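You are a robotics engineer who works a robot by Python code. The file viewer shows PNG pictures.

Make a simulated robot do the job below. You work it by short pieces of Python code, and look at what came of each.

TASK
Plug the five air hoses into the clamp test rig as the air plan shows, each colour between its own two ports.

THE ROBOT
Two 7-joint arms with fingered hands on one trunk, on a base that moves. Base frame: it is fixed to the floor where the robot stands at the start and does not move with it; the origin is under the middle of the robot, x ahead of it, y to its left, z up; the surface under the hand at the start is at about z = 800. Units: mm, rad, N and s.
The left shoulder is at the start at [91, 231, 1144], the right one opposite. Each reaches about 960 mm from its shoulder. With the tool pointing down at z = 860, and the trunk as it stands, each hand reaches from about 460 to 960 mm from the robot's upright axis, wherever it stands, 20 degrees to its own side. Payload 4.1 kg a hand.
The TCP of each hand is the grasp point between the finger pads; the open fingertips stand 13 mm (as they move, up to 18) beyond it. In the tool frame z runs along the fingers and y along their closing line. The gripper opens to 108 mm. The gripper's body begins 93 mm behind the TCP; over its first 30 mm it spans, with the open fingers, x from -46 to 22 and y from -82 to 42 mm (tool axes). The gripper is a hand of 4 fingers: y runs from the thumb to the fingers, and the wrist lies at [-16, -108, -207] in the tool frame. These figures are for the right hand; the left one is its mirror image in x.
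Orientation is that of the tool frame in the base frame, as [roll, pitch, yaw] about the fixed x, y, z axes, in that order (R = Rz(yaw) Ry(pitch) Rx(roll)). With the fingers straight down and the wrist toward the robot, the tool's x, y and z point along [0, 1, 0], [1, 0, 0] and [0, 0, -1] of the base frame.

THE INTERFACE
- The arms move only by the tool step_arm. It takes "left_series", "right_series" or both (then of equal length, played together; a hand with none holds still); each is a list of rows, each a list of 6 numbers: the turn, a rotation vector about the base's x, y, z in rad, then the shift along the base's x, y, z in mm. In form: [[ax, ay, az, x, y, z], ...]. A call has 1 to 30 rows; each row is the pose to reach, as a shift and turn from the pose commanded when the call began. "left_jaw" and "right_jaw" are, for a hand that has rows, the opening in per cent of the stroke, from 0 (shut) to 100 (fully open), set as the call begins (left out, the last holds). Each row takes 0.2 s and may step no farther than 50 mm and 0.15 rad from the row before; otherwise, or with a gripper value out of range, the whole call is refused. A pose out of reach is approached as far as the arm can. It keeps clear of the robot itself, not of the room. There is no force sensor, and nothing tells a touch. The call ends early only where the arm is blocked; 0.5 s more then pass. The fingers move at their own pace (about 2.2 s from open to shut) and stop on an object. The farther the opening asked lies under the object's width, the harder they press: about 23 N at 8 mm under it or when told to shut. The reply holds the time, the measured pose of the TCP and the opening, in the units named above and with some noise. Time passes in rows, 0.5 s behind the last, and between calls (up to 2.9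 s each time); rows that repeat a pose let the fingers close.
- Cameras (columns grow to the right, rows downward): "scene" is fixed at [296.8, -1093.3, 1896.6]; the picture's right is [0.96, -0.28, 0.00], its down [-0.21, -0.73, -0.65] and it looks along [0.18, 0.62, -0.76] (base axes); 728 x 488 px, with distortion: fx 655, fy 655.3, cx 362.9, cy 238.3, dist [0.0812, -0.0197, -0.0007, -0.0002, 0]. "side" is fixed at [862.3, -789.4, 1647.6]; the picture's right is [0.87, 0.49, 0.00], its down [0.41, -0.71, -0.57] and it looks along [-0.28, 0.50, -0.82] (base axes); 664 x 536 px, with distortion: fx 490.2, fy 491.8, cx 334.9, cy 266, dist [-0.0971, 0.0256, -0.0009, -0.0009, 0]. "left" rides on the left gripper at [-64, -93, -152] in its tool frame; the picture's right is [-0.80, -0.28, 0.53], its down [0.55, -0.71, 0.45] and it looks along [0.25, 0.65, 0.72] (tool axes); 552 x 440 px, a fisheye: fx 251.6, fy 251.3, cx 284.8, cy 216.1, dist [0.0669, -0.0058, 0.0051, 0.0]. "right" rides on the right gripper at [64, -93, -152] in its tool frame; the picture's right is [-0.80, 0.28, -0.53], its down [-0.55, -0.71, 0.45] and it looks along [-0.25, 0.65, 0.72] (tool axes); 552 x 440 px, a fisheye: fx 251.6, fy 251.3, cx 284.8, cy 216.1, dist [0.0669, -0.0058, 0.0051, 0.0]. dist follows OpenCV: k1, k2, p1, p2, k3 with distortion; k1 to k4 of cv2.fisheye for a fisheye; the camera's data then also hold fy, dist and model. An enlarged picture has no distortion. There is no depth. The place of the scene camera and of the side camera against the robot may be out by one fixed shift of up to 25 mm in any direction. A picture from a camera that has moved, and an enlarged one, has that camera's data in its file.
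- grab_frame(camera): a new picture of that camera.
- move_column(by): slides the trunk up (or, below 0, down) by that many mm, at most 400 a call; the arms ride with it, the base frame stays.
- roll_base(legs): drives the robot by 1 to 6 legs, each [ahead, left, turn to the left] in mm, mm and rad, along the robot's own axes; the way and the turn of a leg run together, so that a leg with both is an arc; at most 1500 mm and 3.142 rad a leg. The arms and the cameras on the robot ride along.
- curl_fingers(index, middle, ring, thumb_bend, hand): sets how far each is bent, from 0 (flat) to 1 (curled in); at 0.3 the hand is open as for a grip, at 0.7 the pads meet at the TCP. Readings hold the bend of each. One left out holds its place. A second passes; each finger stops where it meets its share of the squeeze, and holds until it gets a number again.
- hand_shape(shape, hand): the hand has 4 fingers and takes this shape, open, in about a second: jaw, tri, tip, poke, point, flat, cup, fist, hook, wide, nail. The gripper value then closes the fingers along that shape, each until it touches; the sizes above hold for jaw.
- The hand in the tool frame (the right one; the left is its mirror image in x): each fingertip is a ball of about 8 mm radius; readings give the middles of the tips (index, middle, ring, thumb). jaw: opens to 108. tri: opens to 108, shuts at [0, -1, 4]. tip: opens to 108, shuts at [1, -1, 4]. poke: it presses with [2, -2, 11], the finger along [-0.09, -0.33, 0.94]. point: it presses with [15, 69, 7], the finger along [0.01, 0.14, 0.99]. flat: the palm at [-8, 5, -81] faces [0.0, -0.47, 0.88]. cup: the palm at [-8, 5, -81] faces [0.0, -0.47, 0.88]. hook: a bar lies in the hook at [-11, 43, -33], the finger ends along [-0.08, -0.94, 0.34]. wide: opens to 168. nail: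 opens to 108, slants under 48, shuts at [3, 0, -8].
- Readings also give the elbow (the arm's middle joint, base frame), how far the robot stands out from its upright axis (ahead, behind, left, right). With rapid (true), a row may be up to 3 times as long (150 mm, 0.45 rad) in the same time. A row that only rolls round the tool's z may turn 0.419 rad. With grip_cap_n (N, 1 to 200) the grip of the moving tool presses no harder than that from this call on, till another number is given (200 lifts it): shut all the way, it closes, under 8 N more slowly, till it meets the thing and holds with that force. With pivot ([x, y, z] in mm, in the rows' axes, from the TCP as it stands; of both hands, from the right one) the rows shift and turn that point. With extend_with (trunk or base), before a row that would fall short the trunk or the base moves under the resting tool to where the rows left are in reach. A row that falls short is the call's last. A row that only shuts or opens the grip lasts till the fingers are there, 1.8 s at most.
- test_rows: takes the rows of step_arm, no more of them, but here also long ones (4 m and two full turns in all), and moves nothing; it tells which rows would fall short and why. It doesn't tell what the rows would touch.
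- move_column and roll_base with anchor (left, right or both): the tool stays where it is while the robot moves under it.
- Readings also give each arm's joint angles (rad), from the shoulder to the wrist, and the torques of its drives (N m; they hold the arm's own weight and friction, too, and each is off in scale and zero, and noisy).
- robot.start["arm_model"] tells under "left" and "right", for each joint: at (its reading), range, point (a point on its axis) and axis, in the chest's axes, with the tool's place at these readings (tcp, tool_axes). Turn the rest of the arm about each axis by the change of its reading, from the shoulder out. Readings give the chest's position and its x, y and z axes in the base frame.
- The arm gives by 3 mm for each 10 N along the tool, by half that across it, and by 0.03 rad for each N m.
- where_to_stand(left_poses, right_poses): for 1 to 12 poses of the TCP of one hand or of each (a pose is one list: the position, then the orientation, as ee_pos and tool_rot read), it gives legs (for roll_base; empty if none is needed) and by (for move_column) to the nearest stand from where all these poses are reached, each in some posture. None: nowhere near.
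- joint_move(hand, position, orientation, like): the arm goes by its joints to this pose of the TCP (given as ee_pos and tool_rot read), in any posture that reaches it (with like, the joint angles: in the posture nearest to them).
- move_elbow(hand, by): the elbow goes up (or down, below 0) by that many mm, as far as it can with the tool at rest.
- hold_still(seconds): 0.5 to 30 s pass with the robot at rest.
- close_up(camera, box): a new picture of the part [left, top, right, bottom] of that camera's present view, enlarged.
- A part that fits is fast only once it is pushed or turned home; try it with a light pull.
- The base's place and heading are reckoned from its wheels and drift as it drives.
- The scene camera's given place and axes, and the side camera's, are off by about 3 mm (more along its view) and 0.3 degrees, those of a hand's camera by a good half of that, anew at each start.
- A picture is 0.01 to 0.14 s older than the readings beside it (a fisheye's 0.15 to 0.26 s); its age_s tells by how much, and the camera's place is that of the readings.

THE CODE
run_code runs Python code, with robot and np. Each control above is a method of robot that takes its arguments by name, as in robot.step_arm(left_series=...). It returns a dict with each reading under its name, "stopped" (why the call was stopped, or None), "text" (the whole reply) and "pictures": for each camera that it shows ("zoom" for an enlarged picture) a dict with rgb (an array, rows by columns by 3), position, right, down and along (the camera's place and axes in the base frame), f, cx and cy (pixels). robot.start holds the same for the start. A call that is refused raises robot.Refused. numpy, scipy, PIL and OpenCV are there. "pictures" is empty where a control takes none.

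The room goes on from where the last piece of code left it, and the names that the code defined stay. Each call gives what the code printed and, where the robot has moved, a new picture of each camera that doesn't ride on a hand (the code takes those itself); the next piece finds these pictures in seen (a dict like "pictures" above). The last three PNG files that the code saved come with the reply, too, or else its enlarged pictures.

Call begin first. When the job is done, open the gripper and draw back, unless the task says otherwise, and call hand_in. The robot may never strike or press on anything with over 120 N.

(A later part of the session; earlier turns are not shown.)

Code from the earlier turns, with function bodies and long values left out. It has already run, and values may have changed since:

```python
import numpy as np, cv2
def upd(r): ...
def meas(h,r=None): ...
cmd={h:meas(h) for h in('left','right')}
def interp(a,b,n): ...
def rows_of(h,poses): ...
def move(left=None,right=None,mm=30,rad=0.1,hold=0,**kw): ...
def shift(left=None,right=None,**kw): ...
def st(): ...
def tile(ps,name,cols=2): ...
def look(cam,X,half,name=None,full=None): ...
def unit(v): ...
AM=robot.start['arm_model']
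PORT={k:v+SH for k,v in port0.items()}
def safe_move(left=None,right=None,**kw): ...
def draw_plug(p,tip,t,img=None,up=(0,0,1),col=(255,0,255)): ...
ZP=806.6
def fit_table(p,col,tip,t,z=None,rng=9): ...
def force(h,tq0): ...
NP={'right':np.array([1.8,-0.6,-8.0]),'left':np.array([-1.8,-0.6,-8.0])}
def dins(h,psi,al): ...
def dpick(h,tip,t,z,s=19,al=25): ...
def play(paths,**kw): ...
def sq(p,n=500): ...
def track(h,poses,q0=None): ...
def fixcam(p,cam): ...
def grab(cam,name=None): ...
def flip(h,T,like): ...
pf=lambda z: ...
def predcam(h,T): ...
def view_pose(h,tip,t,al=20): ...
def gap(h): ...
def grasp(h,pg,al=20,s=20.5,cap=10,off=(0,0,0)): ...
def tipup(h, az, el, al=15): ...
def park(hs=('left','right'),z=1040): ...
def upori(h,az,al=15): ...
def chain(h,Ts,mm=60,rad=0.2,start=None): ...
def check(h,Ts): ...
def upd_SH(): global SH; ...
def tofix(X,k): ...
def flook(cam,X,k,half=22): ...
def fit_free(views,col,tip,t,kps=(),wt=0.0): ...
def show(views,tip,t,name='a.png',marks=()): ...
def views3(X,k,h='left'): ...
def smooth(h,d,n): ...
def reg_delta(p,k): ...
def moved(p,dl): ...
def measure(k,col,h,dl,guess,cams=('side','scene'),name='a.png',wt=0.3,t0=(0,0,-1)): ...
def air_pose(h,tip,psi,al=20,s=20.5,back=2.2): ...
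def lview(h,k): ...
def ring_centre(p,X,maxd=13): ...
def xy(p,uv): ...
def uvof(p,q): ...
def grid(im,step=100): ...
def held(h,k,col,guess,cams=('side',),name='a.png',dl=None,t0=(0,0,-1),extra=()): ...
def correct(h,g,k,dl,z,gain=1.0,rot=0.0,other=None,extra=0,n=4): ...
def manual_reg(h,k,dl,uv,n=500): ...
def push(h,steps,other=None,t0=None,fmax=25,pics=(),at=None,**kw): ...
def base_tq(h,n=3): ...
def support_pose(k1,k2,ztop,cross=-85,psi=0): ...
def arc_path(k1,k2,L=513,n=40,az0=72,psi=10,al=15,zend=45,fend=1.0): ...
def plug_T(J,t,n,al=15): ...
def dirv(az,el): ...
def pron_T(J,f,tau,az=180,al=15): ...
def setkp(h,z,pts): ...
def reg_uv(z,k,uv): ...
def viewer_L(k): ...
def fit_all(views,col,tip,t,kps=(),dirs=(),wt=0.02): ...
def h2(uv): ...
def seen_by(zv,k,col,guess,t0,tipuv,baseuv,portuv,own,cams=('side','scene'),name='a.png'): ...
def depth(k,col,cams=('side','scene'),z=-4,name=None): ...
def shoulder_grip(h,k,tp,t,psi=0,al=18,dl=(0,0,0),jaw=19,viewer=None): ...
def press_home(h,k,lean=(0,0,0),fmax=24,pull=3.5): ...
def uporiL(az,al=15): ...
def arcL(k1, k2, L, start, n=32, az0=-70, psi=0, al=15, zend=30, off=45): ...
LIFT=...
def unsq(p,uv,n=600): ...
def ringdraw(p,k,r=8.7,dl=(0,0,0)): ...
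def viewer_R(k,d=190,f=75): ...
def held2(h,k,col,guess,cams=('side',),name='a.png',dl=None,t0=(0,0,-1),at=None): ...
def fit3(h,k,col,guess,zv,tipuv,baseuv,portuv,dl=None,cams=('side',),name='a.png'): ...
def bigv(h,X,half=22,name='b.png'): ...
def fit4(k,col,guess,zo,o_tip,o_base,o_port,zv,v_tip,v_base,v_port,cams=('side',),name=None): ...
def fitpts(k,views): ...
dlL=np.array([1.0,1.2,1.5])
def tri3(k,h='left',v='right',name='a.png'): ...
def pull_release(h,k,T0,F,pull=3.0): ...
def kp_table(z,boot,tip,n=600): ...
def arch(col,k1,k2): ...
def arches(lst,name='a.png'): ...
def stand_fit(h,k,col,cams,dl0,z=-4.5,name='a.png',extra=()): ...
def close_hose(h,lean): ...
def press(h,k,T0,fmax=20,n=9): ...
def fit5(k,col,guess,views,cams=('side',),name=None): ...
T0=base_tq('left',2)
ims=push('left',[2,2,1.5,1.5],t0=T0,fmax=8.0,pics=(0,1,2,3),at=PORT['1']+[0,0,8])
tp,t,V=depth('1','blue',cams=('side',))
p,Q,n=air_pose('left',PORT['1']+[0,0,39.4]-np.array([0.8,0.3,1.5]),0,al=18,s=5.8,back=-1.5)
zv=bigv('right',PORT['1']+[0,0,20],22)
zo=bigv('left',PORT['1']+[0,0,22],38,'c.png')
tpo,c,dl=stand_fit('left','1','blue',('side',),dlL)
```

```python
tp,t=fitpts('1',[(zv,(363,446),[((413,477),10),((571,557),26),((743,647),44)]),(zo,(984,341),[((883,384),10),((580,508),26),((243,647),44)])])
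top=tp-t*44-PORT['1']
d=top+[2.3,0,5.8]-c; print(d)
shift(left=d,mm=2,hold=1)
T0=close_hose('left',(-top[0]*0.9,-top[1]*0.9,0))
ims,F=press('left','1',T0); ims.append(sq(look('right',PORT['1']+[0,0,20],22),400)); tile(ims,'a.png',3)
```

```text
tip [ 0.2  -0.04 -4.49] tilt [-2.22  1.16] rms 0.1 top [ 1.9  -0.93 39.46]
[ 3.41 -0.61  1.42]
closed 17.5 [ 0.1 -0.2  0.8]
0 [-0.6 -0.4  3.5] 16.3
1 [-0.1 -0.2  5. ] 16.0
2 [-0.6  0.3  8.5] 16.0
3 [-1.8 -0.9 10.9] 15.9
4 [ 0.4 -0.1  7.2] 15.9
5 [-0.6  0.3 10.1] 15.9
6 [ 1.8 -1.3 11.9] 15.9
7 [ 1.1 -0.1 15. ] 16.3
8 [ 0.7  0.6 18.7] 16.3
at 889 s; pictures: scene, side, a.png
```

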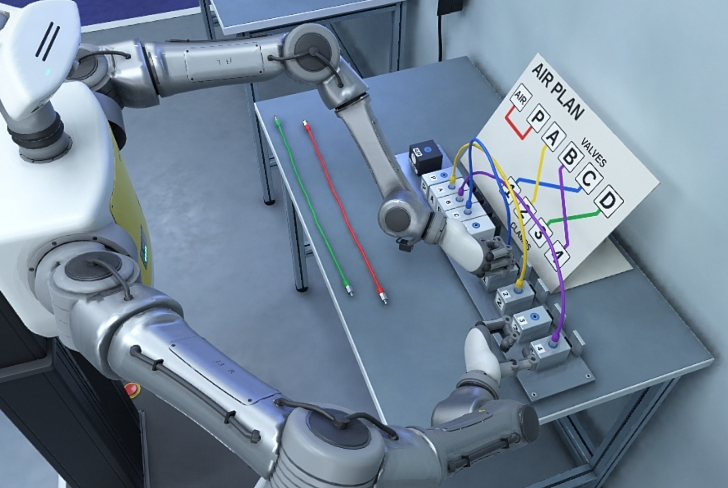

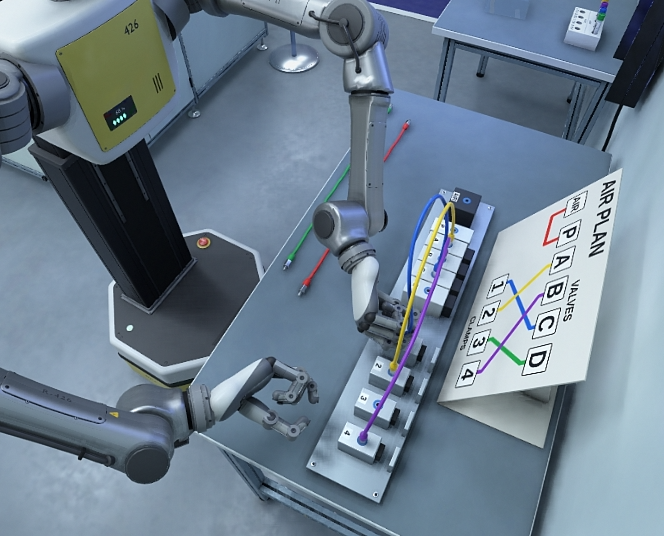

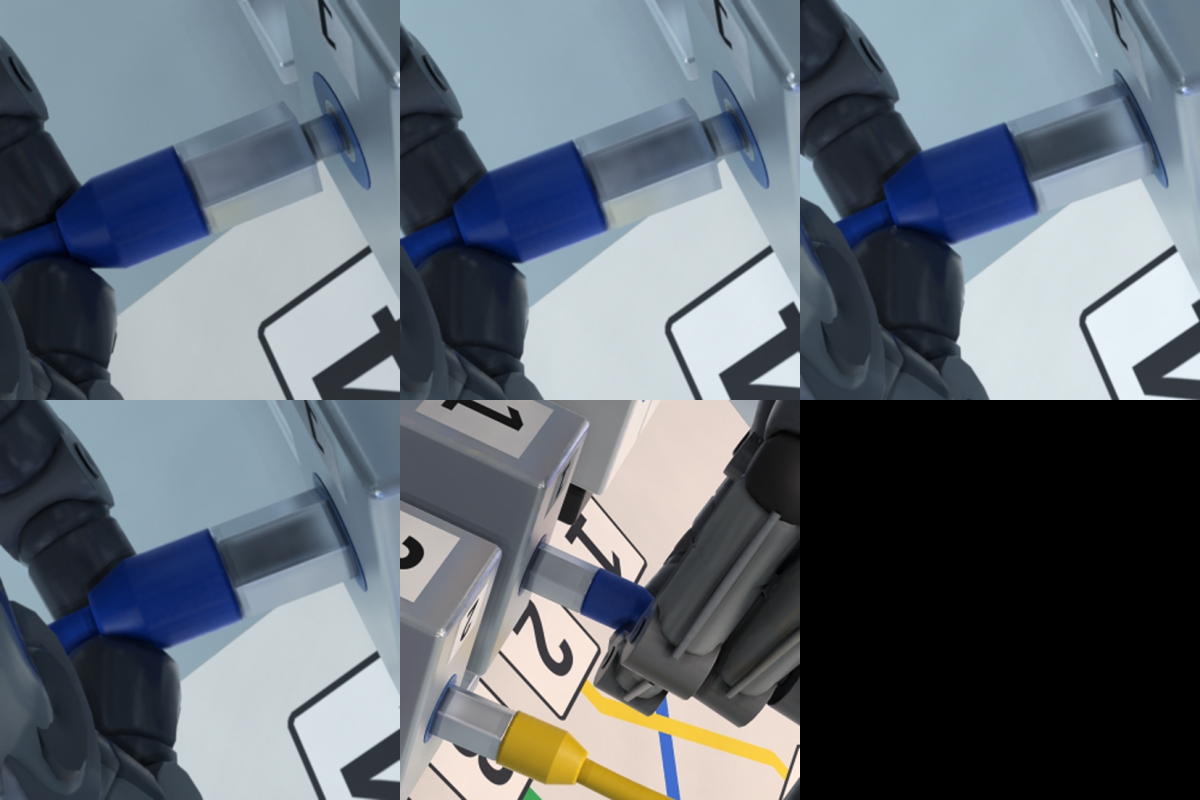

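```python
ims=pull_release('left','1',T0,F)
nL=unit([cmd['left'][1][0,2],cmd['left'][1][1,2],0])
shift(left=-nL*55,mm=8); shift(left=[0,0,-18],mm=8,hold=1)
ims.append(sq(look('left',PORT['1']+[0,0,5],22),400))
tile(ims,'b.png',3)
shift(left=[-90,0,35],mm=12,hold=8)
arches([('yellow','A','2'),('purple','B','4'),('blue','C','1')])
```

```text
pull [6.3, 4.7, 4.4, 3.1, 2.2, -0.8, -1.4, -3.8]
again [ 4.   3.3 14.6]
at 907 s; pictures: scene, side, b.png, a.png
```

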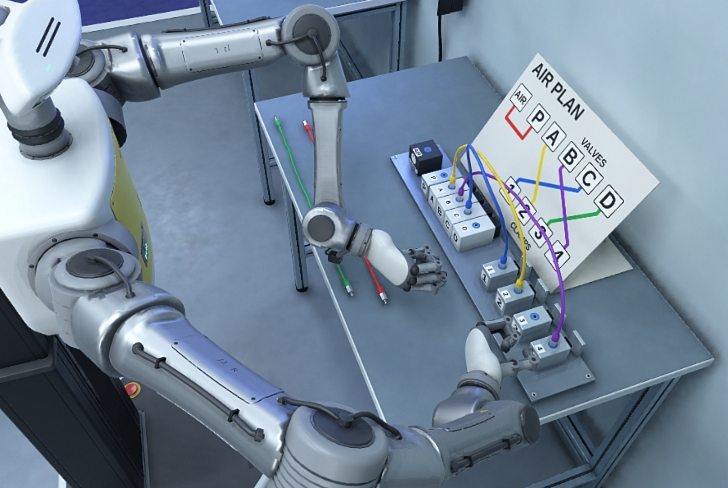

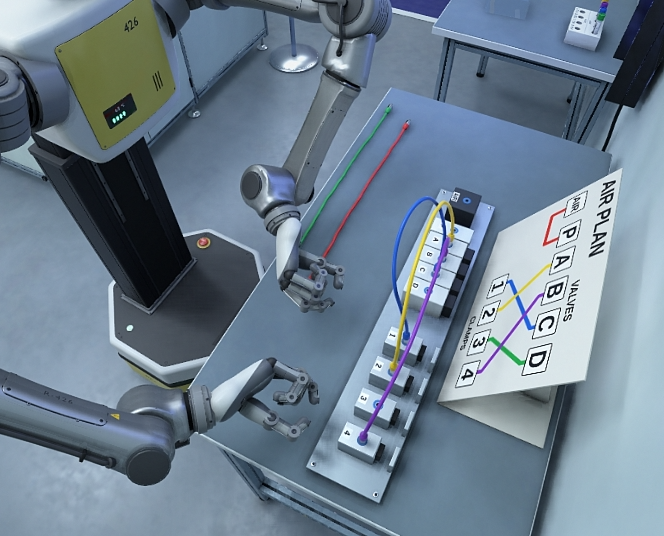

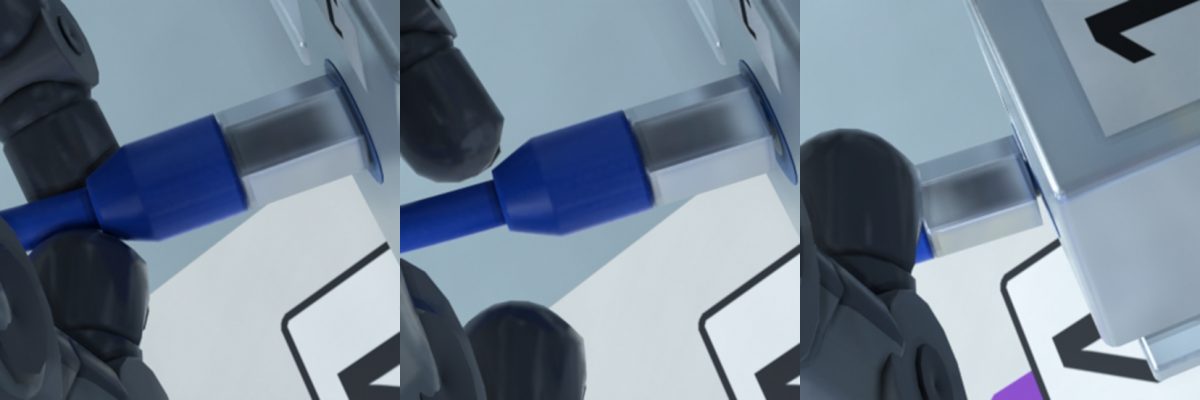

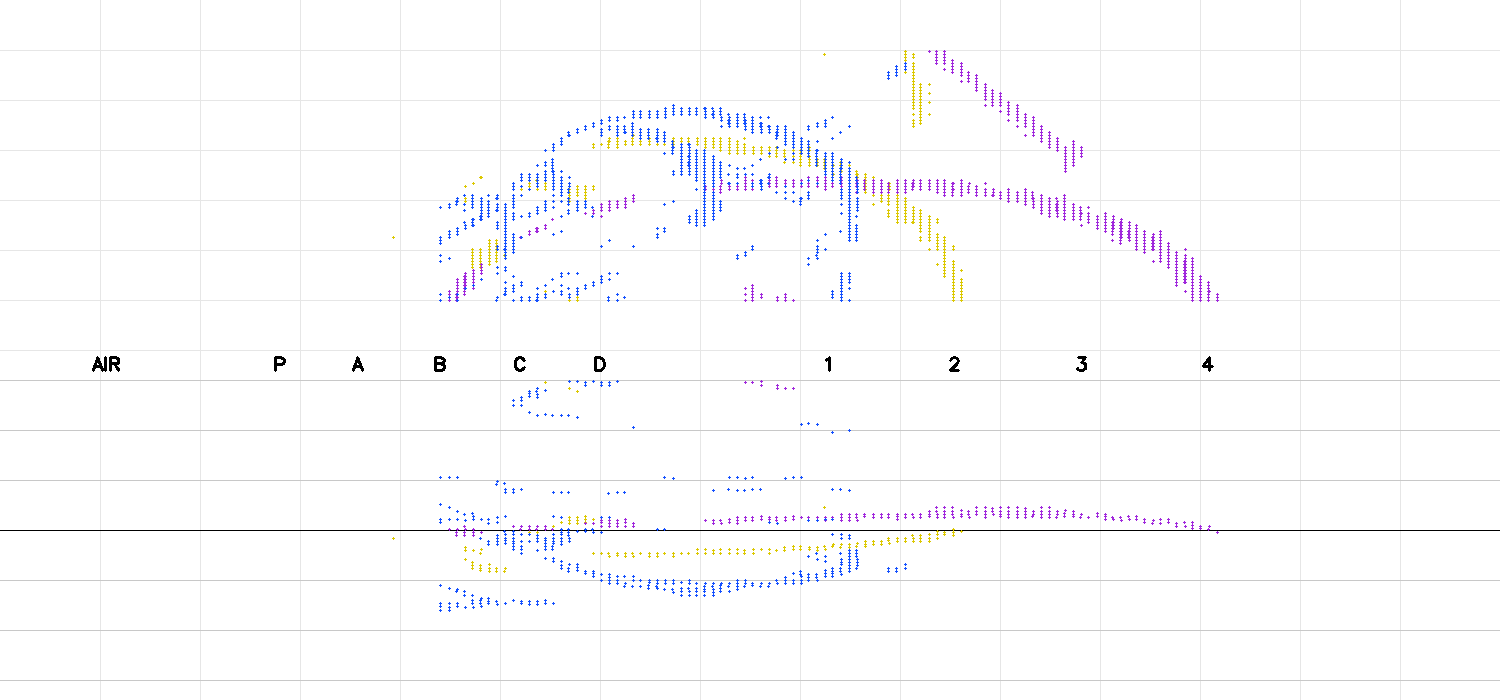

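```python
tipG=np.array([482,-370,ZP]); tG=unit([0.05,-1,0])
print(AM['left']['range'])
for dz in(0,80,160,240):
    Tv=view_pose('left',tipG,tG,al=19); Tp=dpick('left',tipG,tG,807,s=20.5,al=19)
    Ts=[(Tv[0]+[30,0,80],Tv[1]),Tv,Tp,(np.array([520,-345,960.]),LIFT[0][1]),(np.array([590,-280,1160.]),LIFT[1][1])]
    Ts=[(T[0]-[0,0,dz],T[1]) for T in Ts]
    P=chain('left',Ts); o=track('left',P); print('dz',dz)
    for T in Ts:
        i=[k for k,x in enumerate(P) if np.allclose(x[0],T[0]) and np.allclose(x[1],T[1])][0]; print('  ',T[0].round(0),o[i][0],round(o[i][1],1),round(o[i][2],2))
    print(robot.test_rows(left_series=rows_of('left',chain('left',Ts,mm=140,rad=0.3)))['text'][:300].split('\n')[0])
```

```text
[[-1.15192, 2.96706], [-0.40143, 2.56563], [-2.56563, 2.56563], [0.03491, 2.51327], [-2.86234, 2.86234], [-2.00713, 2.00713], [-3.00197, 3.00197]]
dz 0
   [ 499. -297.  930.] [ 1.15  0.78 -1.42  2.46  0.48 -1.54  2.1 ] 0.0 0.05
   [ 469. -297.  850.] [ 1.    0.72 -1.57  2.41  0.22 -1.52  2.13] 0.0 0.1
   [ 482. -350.  799.] [ 0.98  0.56 -1.61  2.2   0.17 -1.48  2.14] 0.0 0.31
   [ 520. -345.  960.] [ 0.91  0.81 -1.31  2.37  0.13 -1.09  2.31] 0.0 0.14
   [ 590. -280. 1160.] [ 0.78  0.97 -0.83  2.28  0.21 -0.54  2.55] 0.0 0.23
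every row is in reach
dz 80
   [ 499. -297.  850.] [ 1.02  0.74 -1.53  2.34  0.27 -1.45  2.09] 0.0 0.17
   [ 469. -297.  770.] [ 0.87  0.69 -1.64  2.24  0.05 -1.39  2.12] 0.0 0.27
   [ 482. -350.  719.] [ 0.85  0.52 -1.67  2.02  0.03 -1.34  2.14] 0.0 0.49
   [ 520. -345.  880.] [ 0.79  0.77 -1.39  2.22 -0.07 -0.95  2.34] 0.0 0.29
   [ 590. -280. 1080.] [ 0.65  0.92 -0.9   2.18 -0.04 -0.41  2.63] 0.0 0.33
every row is in reach
dz 160
   [ 499. -297.  770.] [ 0.91  0.69 -1.62  2.18  0.1  -1.32  2.1 ] 0.0 0.33
   [ 469. -297.  690.] [ 0.77  0.64 -1.7   2.04 -0.08 -1.25  2.15] 0.0 0.48
   [ 482. -350.  639.] [ 0.75  0.47 -1.71  1.79 -0.09 -1.18  2.17] 0.0 0.72
   [ 520. -345.  800.] [ 0.69  0.72 -1.45  2.03 -0.25 -0.81  2.41] 0.0 0.48
   [ 590. -280. 1000.] [ 0.51  0.83 -0.92  2.03 -0.3  -0.26  2.72] 0.0 0.28
every row is in reach
dz 240
   [ 499. -297.  690.] [ 0.82  0.64 -1.68  1.98 -0.03 -1.18  2.15] 0.0 0.53
   [ 469. -297.  610.] [ 0.69  0.57 -1.74  1.79 -0.19 -1.09  2.21] 0.0 0.72
   [ 482. -350.  559.] [ 0.67  0.39 -1.74  1.52 -0.19 -1.01  2.24] 0.0 0.76
   [ 520. -345.  720.] [ 0.6   0.66 -1.47  1.8  -0.45 -0.65  2.53] 0.0 0.47
   [ 590. -280.  920.] [ 0.37  0.7  -0.85  1.83 -0.57 -0.06  2.83] 0.0 0.17
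every row is in reach
at 907 s; pictures: scene, side
```

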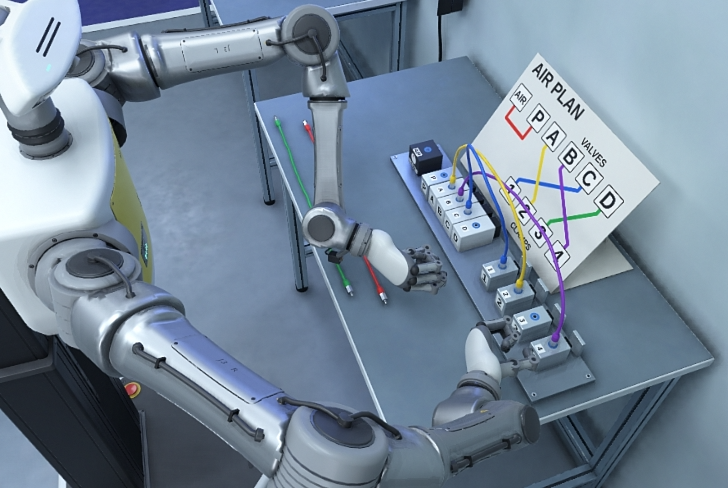

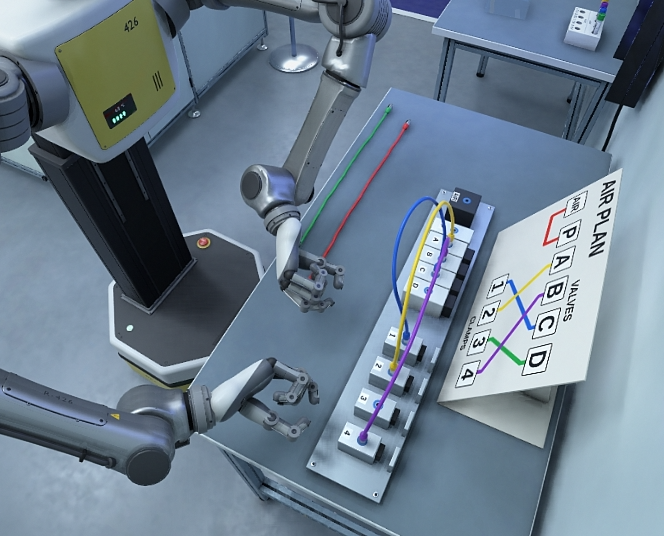

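```python
shift(right=[-50,-40,30],mm=25)
safe_move(right=(np.array([630,-740,1010.]),dins('right',5,25)),mm=30)
tipR=np.array([545,-395,ZP]); tR=unit([0.05,-1,0])
Tv=view_pose('left',tipR,tR,al=19); Tm=(Tv[0]+[25,-20,80],Tv[1])
W=[(np.array(p,float),L[1]) for p,L in zip([(560,-360,960),(590,-250,1160),(615,-110,1340),(620,-80,1450),(680,-53,1463)],LIFT)]
check('left',[Tm,Tv,dpick('left',tipR,tR,807,s=20.5,al=19)]+W)
AP=arcL('AIR','P',510,None,off=85,psi=7,al=17); o=track('left',chain('left',[Tm,Tv]+W)+AP); print([(o[i][0],float(round(o[i][1],1)),float(round(o[i][2],2))) for i in list(range(-32,0,5))+[-1]])
for ps in(0,-10):
    p,Q,n=air_pose('right',[685,-52,880],ps,al=20); pa,Qa,_=air_pose('right',PORT['AIR']+[0,0,-9],ps,al=20)
    check('right',[(np.array([600,-400,990.]),dins('right',0,22)),(p-n*50,Q),(p,Q),(pa,Qa)])
```

```text
[ 557. -342.  930.] [ 1.21  0.67 -1.39  2.24  0.55 -1.45  2.04] 0.0 0.27
[ 532. -322.  850.] [ 1.06  0.68 -1.51  2.23  0.33 -1.4   2.07] 0.0 0.28
[ 545. -375.  799.] [ 1.03  0.51 -1.55  2.02  0.27 -1.35  2.08] 0.0 0.49
[ 560. -360.  960.] [ 0.93  0.76 -1.26  2.25  0.19 -1.03  2.25] 0.0 0.26
[ 590. -250. 1160.] [ 0.72  1.03 -0.77  2.3   0.28 -0.48  2.5 ] 0.0 0.22
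[ 615. -110. 1340.] [ 0.66  1.22 -0.36  2.21  0.47 -0.29  2.73] 0.0 0.27
[ 620.  -80. 1450.] [ 0.91  1.41 -0.41  2.14  0.66 -0.36  2.79] 0.0 0.21
[ 680.  -53. 1463.] [ 1.03  1.36 -0.52  1.97  0.69 -0.36  2.71] 0.0 0.29
18 every row is in reach
[(array([ 0.96,  1.29, -0.48,  2.06,  0.54, -0.48,  2.72]), 0.0, 0.28), (array([ 1.31,  1.2 , -0.84,  2.16,  0.43, -0.95,  2.48]), 0.0, 0.35), (array([ 1.46,  1.  , -1.15,  2.19,  0.17, -1.29,  2.23]), 0.0, 0.33), (array([ 1.48,  0.85, -1.48,  2.13, -0.16, -1.43,  1.97]), 0.0, 0.38), (array([ 1.45,  0.82, -1.78,  2.04, -0.5 , -1.37,  1.75]), 0.0, 0.48), (array([ 1.45,  0.88, -2.05,  1.92, -0.81, -1.17,  1.6 ]), 0.0, 0.51), (array([ 1.54,  0.99, -2.28,  1.8 , -1.12, -0.86,  1.55]), 0.0, 0.28), (array([ 1.57,  1.  , -2.32,  1.78, -1.19, -0.79,  1.56]), 0.0, 0.24)]
[ 600. -400.  990.] [ 1.48  1.18 -1.99  2.21 -0.68 -0.65  0.92] 0.0 0.3
[641. -54. 899.] [ 1.49  0.19 -1.92  1.53 -0.26 -0.9   0.82] 0.0 0.59
[691. -51. 899.] [ 1.48  0.17 -1.91  1.36 -0.29 -0.75  0.86] 0.0 0.57
[760. -47. 874.] [ 1.39  0.09 -1.85  0.98 -0.47 -0.48  0.97] 0.0 0.49
8 right hand would fall short: row 4, 5, 6, 7, 8 (row 4: the arm would meet the other arm; short by 77.0 mm and 0.0 rad; the last pose is in reach with the trunk moved by -100.0 mm; with extend_with the
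[ 600. -400.  990.] [ 1.48  1.18 -1.99  2.21 -0.68 -0.65  0.92] 0.0 0.3
[641. -47. 899.] [ 1.5   0.08 -1.91  1.49 -0.1  -1.09  0.78] 0.0 0.49
[691. -52. 899.] [ 1.5   0.1  -1.91  1.35 -0.11 -0.95  0.8 ] 0.0 0.5
[760. -48. 874.] [ 1.44  0.02 -1.93  1.   -0.19 -0.69  0.87] 0.0 0.42
8 right hand would fall short: row 4, 5, 6, 7, 8 (row 4: the arm would meet the other arm; short by 81.0 mm and 0.035 rad; the last pose is in reach with the trunk moved by -350.0 mm; with extend_with t
at 909 s; pictures: scene, side
```

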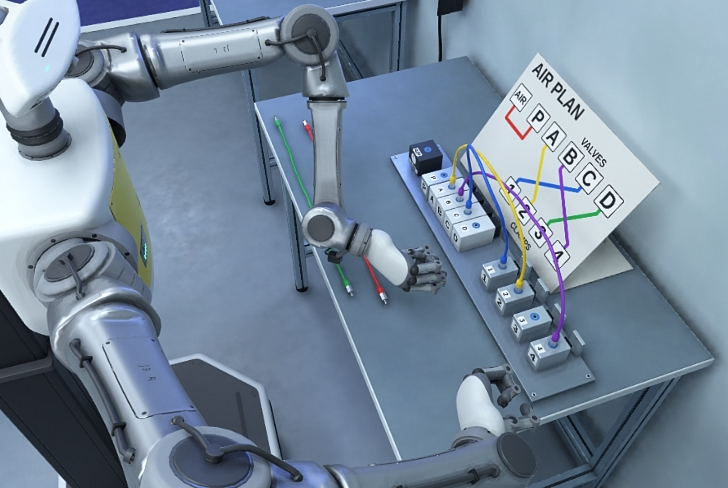

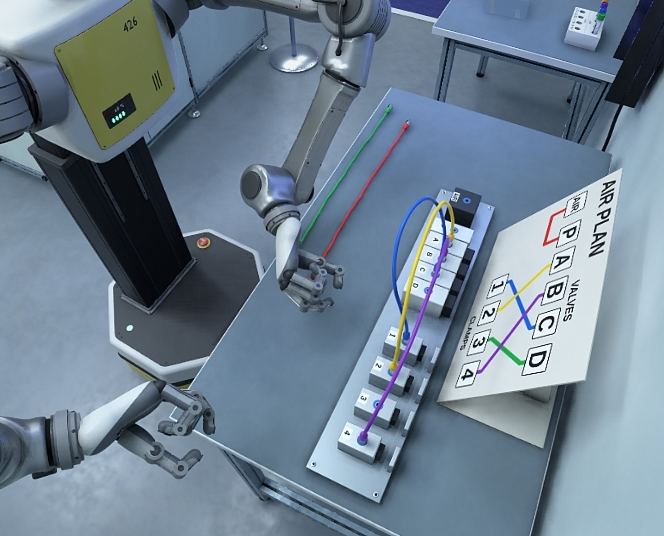

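```python
shift(left=[0,0,20],left_jaw=21)
move(left=Tm,mm=30,rad=0.1); move(left=Tv,mm=20,hold=2); st()
full=grab('left'); z=look('left',tipR-tR*25,45,full=full)
pg=fit_table(z,'red',tipR,tR); print(pg)
tile([sq(full,600),sq(draw_plug(z,*pg[:2]),600),sq(z,600)],'a.png',3)
```

```text
left [ 531.5 -320.5  850.4] err [-0.46  1.96  0.55] rot err deg [ 0.09  0.14 -0.03] w 23.2 q [1.077, 0.686, -1.522, 2.248, 0.326, -1.405, 2.086] elb [420.6, 97.4, 1056.5]
right [ 629.7 -740.2 1009.9] err [-0.3 -0.2 -0.1] rot err deg [-0.02  0.02  0.17] w 20.6 q [1.895, 1.644, -2.344, 1.651, -2.688, -0.695, 3.007] elb [204.5, -879.5, 1325.5]
base [7.5, -300.2, -0.006] chest [11.1, -300.8, 1174.8] t 916.0
(array([ 541.68, -398.11,  806.6 ]), array([ 0.04, -1.  ,  0.  ]), 0.22164910120460815)
at 916 s; pictures: scene, side, a.png
```

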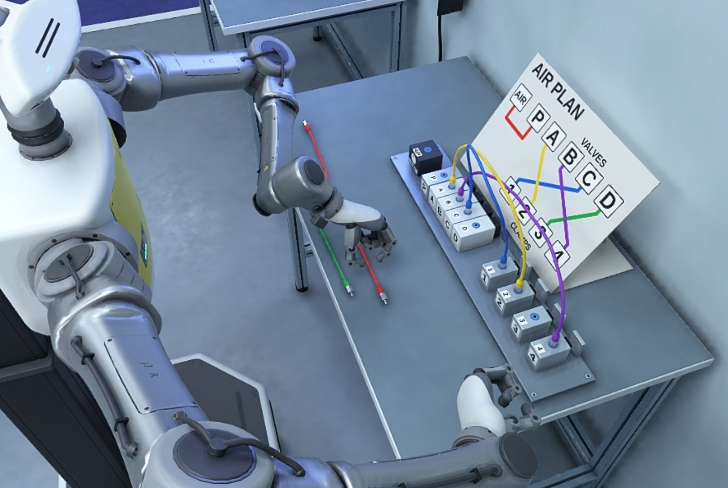

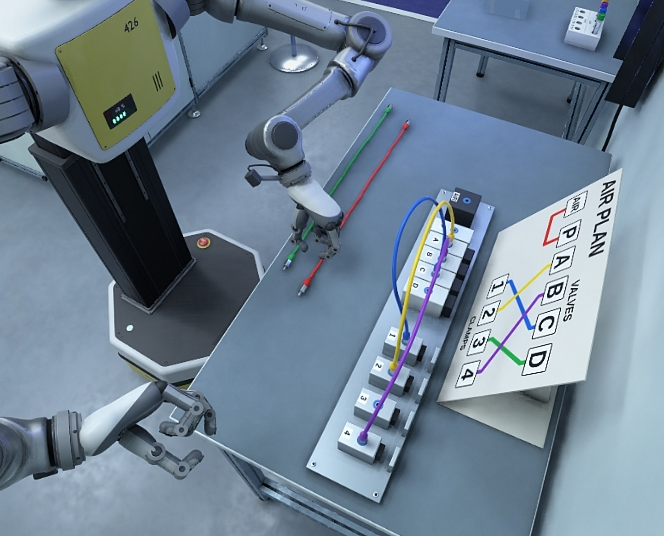

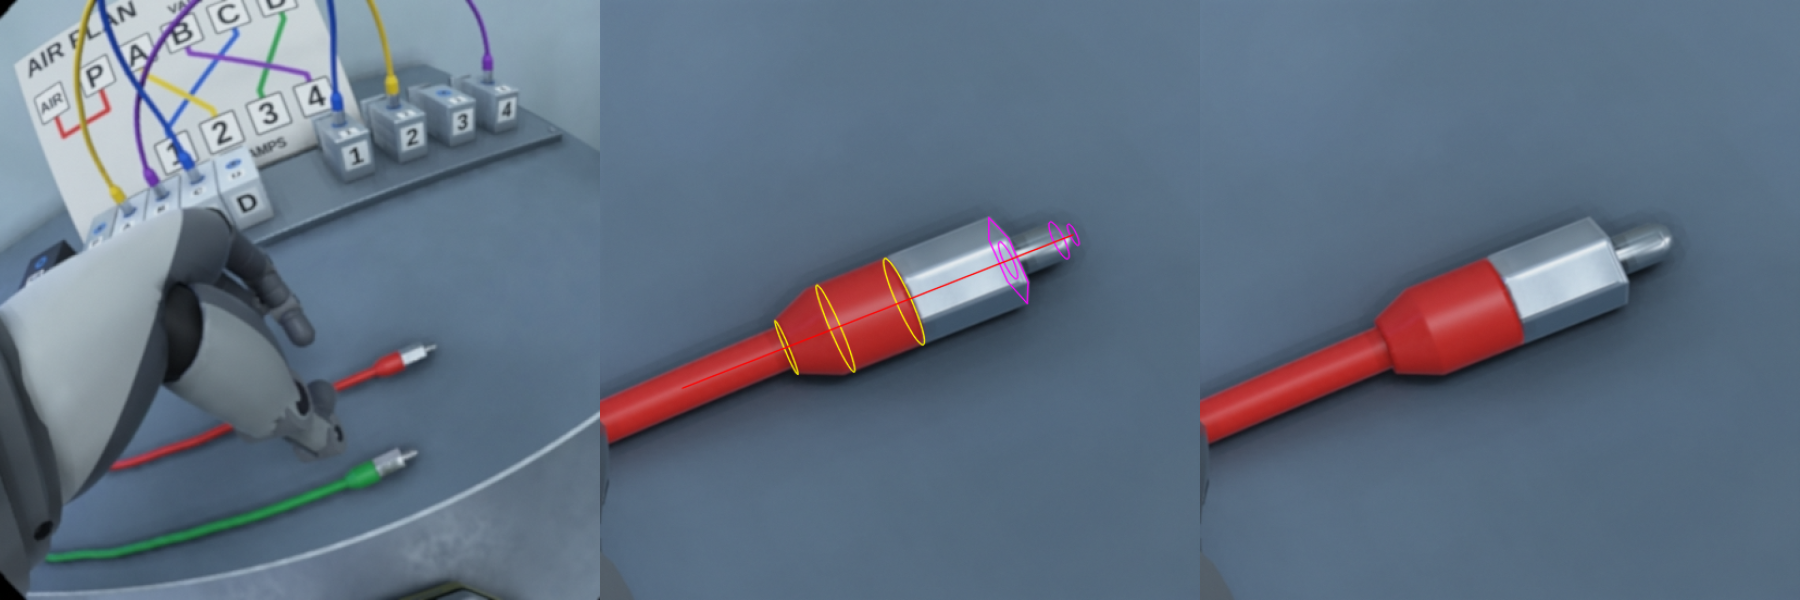

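```python
ims=grasp('left',pg[:2],al=19,s=22.3)
P,Qm=meas('left'); c=P+Qm@NP['left']
tile(ims+[sq(flook('side',c,'D',18)),sq(flook('scene',c,'D',18))],'a.png',3); st()
```

```text
809.5 [-0.32  1.1   1.85] [-0.14  0.   -0.05]
808.3 [0.96 0.23 1.99] [0.06 0.   1.05]
807.3 [0.11 0.99 5.3 ] [-0.54 -0.4   1.35]
gap 22.9
gap 21.1
left [ 542.6 -376.9  826.6] err [ 1.26 -0.2  -0.55] rot err deg [0.25 0.37 0.12] w 3.9 q [1.091, 0.531, -1.534, 2.093, 0.33, -1.398, 2.089] elb [438.0, 42.3, 1034.3]
right [ 629.9 -740.3 1009.7] err [-0.1 -0.3 -0.3] rot err deg [-0.02  0.02  0.17] w 20.6 q [1.897, 1.644, -2.346, 1.653, -2.69, -0.693, 3.009] elb [204.4, -878.0, 1325.1]
base [7.5, -300.2, -0.006] chest [11.2, -300.5, 1173.9] t 925.4
at 925 s; pictures: scene, side, a.png
```

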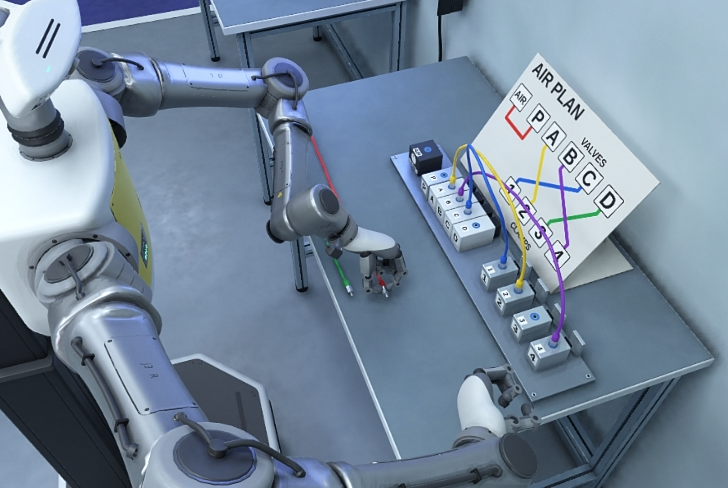

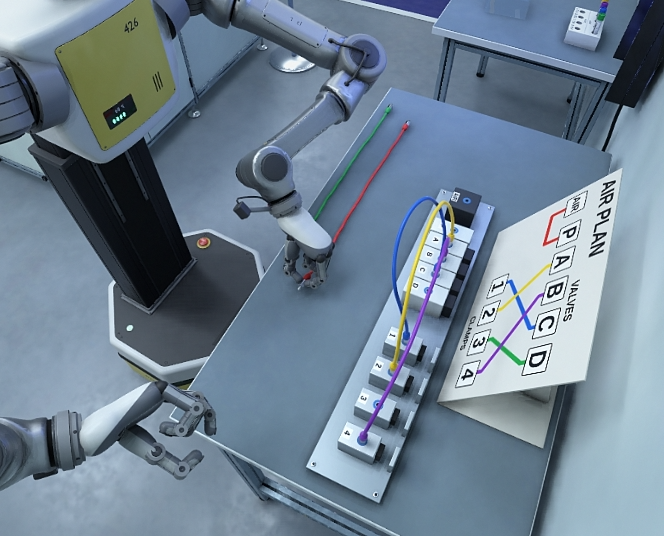

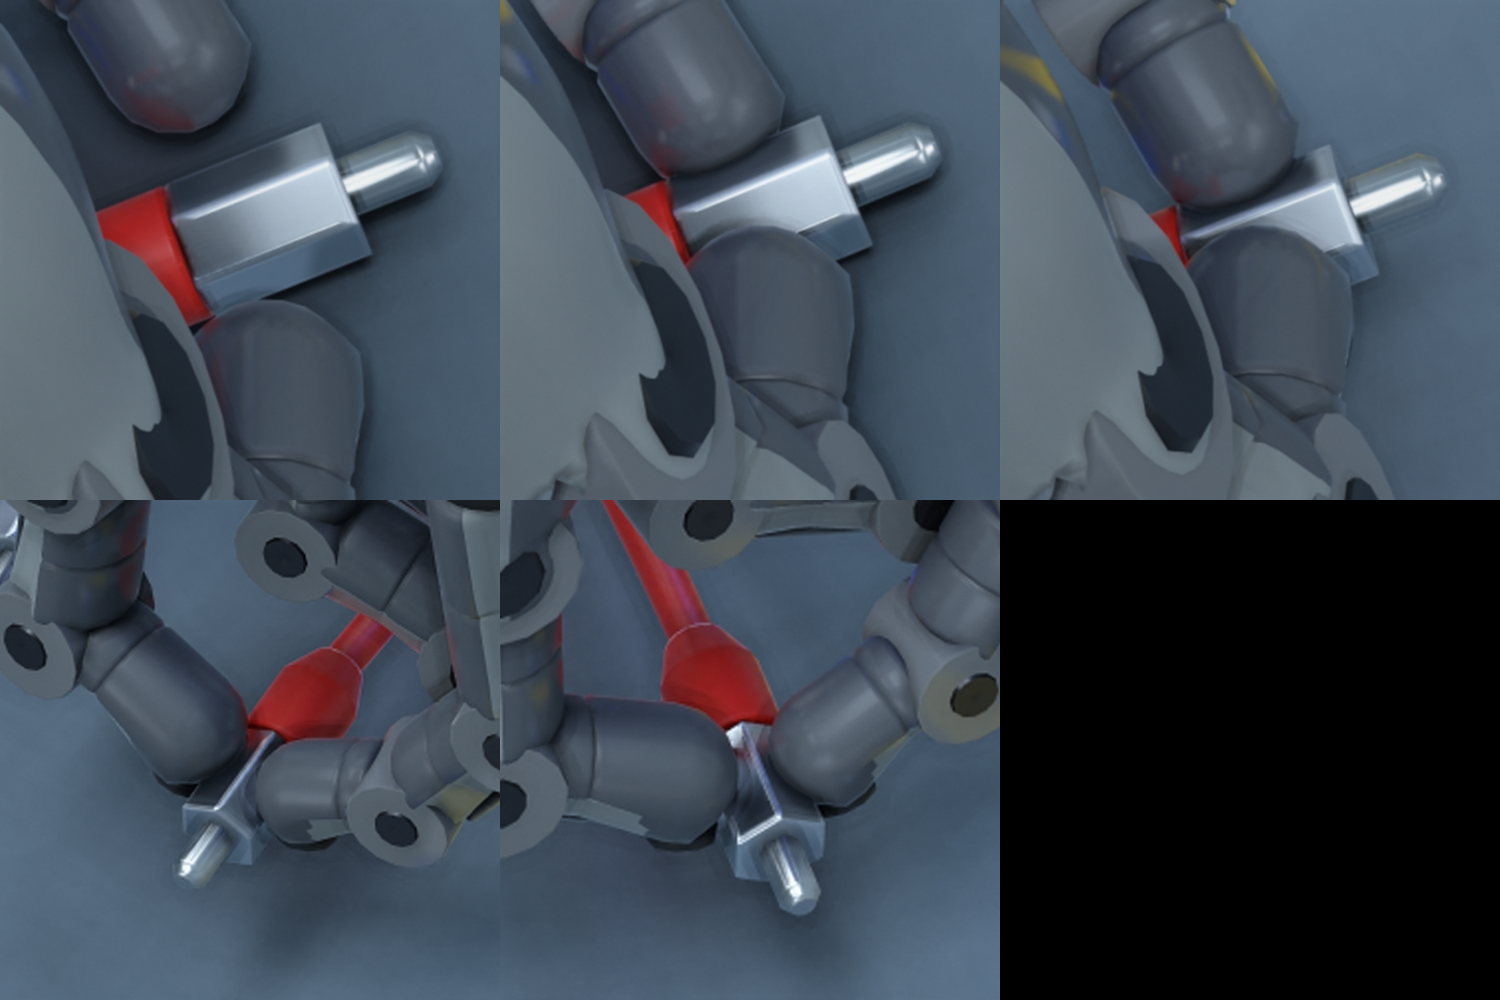

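```python
upd(robot.move_elbow(hand='left',by=100))
play({'left':chain('left',W[:1],mm=15,rad=0.07)}); print(gap('left'))
if gap('left')>18.5:
    play({'left':chain('left',W[1:2],mm=18,rad=0.07)}); print(gap('left'))
a=grab('side')
if gap('left')>18.5:
    play({'left':chain('left',W[2:3],mm=18,rad=0.07)}); print(gap('left'))
    Wm=(np.array([618,-85,1380.]),W[3][1])
    play({'left':chain('left',[Wm],mm=8,rad=0.07)}); upd(robot.hold_still(seconds=1))
st()
tile([sq(a),sq(flook('side',np.array([618,-75,830.]),'AIR',50)),sq(look('left',meas('left')[0],36))],'a.png',3)
```

```text
21.2
21.2
19.9
left [ 617.8  -86.  1379.9] err [-0.2 -1.  -0.1] rot err deg [ 0.15  0.1  -0.18] w 4.5 q [0.675, 1.222, -0.236, 2.232, 0.627, -0.447, 2.628] elb [266.4, 271.2, 1113.4]
right [ 630.9 -739.3 1009. ] err [ 0.9  0.7 -1. ] rot err deg [-0.02  0.02  0.17] w 20.6 q [1.881, 1.639, -2.339, 1.646, -2.679, -0.7, 2.995] elb [206.3, -879.1, 1325.0]
base [7.5, -300.2, -0.006] chest [9.8, -299.2, 1177.2] t 938.9
at 939 s; pictures: scene, side, a.png
```

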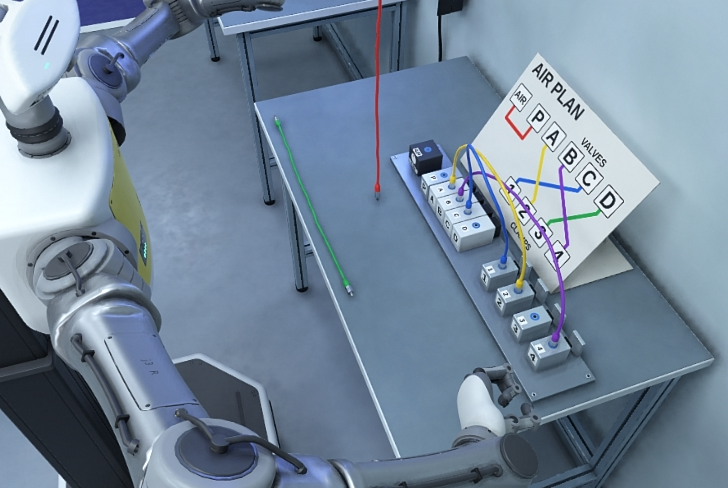

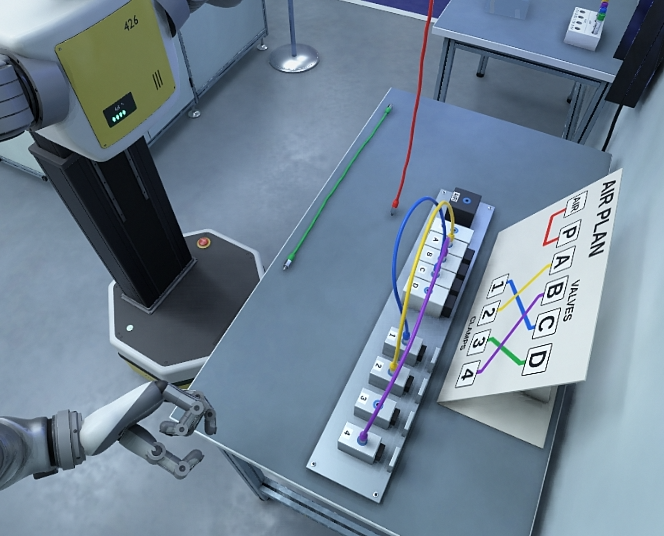

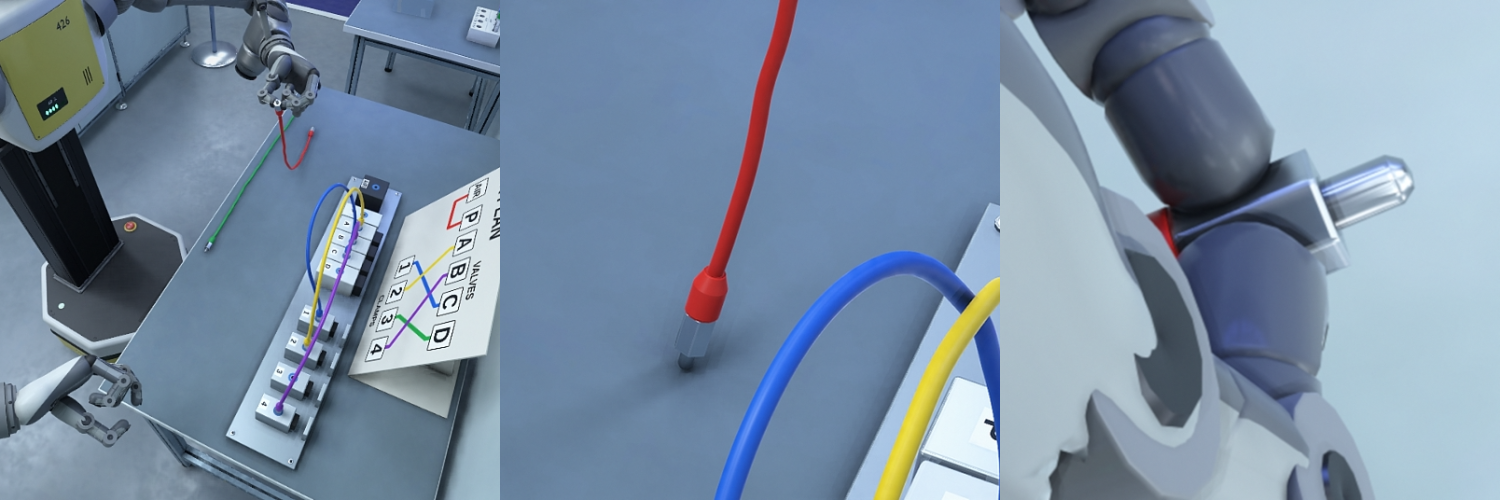

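```python
def glide(h,Tg,n=19):
    f=(1-np.cos(np.pi*np.arange(1,n+1)/n))/2; I=interp(cmd[h],Tg,200)
    play({h:[I[min(199,max(0,int(round(x*200))-1))] for x in f]})
smooth('left',[0,0,83],12)
glide('left',(np.array([700,-52,1463.]),W[4][1]))
tipR=np.array([702,-48,880.])
g,_=measure('AIR','red',None,None,tipR); print(g[0],gap('left')); tipR=g[0]
psi=-5
p,Q,n=air_pose('right',tipR,psi,al=20)
T1=(np.array([590,-400,990.]),dins('right',0,22)); T2=(p-n*70+[0,-10,30],Q); T3=(p-n*40,Q)
pa,Qa,_=air_pose('right',PORT['AIR']+[0,0,-9],psi,al=20)
check('right',[T1,T2,T3,(p,Q),(pa,Qa)]); st()
```

```text
offset [-54.23  -3.3   18.06] dir [ 0.04  0.03 -1.  ] res 0.42
[699.5  -51.38 881.26] 19.9
[ 590. -400.  990.] [ 1.46  1.19 -1.98  2.24 -0.68 -0.67  0.89] 0.0 0.27
[635. -60. 931.] [ 1.54  0.19 -1.89  1.62 -0.14 -1.03  0.77] 0.0 0.59
[665. -50. 901.] [ 1.49  0.14 -1.91  1.44 -0.19 -0.93  0.81] 0.0 0.54
[705. -51. 901.] [ 1.49  0.13 -1.91  1.31 -0.21 -0.8   0.83] 0.0 0.54
[760. -48. 874.] [ 1.42  0.06 -1.9   1.   -0.32 -0.59  0.91] 0.0 0.46
9 every row is in reach
left [ 700.3  -51.5 1461.9] err [ 0.3  0.5 -1.1] rot err deg [0.01 0.13 0.03] w 4.5 q [1.011, 1.243, -0.4, 1.937, 0.843, -0.461, 2.477] elb [310.2, 257.1, 1181.5]
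right [ 630.9 -739.3 1009. ] err [ 0.9  0.7 -1. ] rot err deg [-0.02  0.02  0.17] w 20.6 q [1.881, 1.641, -2.339, 1.648, -2.679, -0.698, 2.995] elb [207.0, -877.8, 1326.1]
base [7.5, -300.2, -0.006] chest [10.2, -299.2, 1177.2] t 946.2
at 947 s; pictures: scene, side, a.png
```

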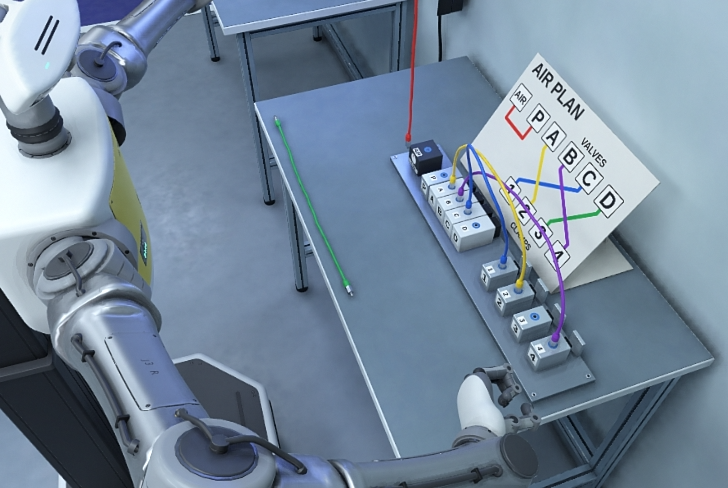

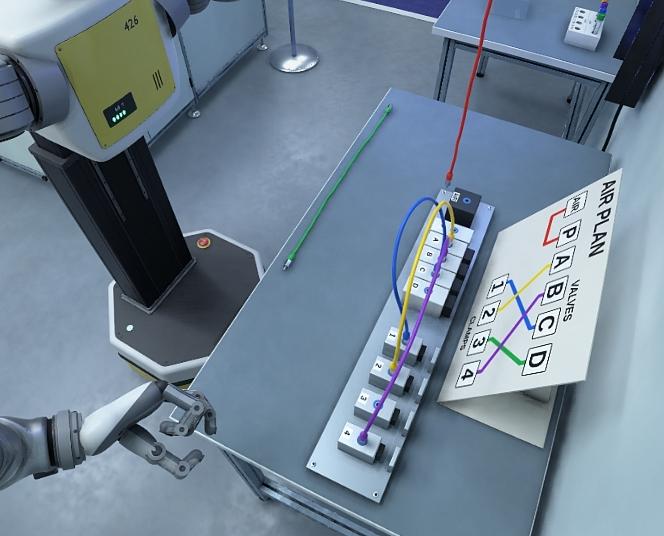

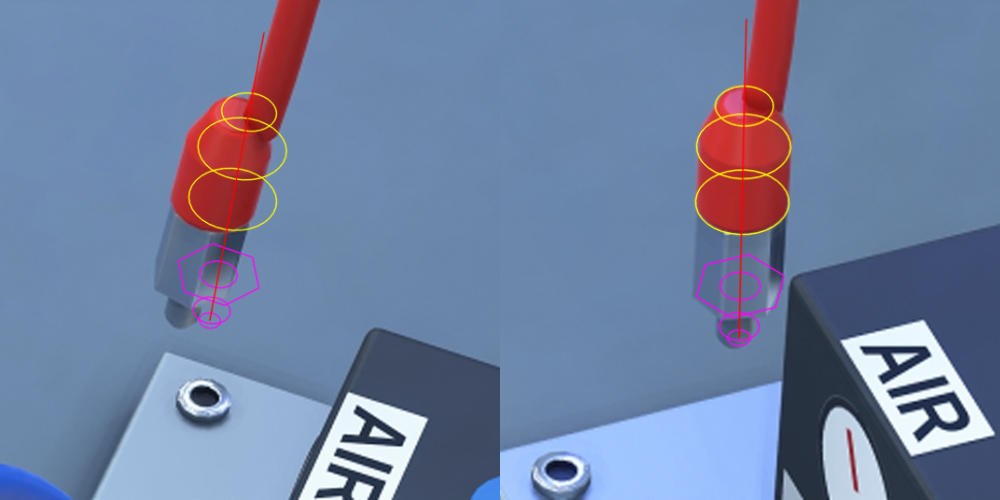

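```python
move(right=T1,mm=35,rad=0.1,right_jaw=21); move(right=T2,mm=30,rad=0.1); move(right=T3,mm=10,hold=2); st()
upd(robot.hold_still(seconds=3))
gs=[]
for i in range(4):
    g,_=measure('AIR','red',None,None,tipR); gs.append(g[0]); upd(robot.hold_still(seconds=0.5))
tipR=np.mean(gs,0); print(tipR,gap('left'))
zz=look('right',PORT['AIR'],32); print(reg_delta(zz,'AIR'))
```

```text
left [ 699.7  -49.5 1461.2] err [-0.3  2.5 -1.8] rot err deg [-0.12  0.18 -0.04] w 4.5 q [1.031, 1.265, -0.435, 1.936, 0.826, -0.443, 2.513] elb [310.7, 258.4, 1184.5]
right [666.1 -49.3 900.8] err [0.65 0.89 0.08] rot err deg [-0.27  0.1  -0.05] w 22.0 q [1.504, 0.147, -1.909, 1.468, -0.176, -0.942, 0.801] elb [467.9, -459.5, 1134.0]
base [7.5, -300.2, -0.006] chest [11.9, -295.5, 1173.3] t 955.0
offset [-53.7   -2.66  17.34] dir [ 0.   -0.02 -1.  ] res 0.4
offset [-54.11  -2.32  17.57] dir [-0.01 -0.   -1.  ] res 0.43
offset [-53.13  -1.98  16.99] dir [ 0.01 -0.01 -1.  ] res 0.48
offset [-53.3   -2.06  17.18] dir [ 0.01 -0.01 -1.  ] res 0.45
[700.16 -50.33 880.47] 19.9
(array([ 0.09, -0.01,  0.73]), np.float64(17.90677534874426))
at 960 s; pictures: scene, side, a.png
```

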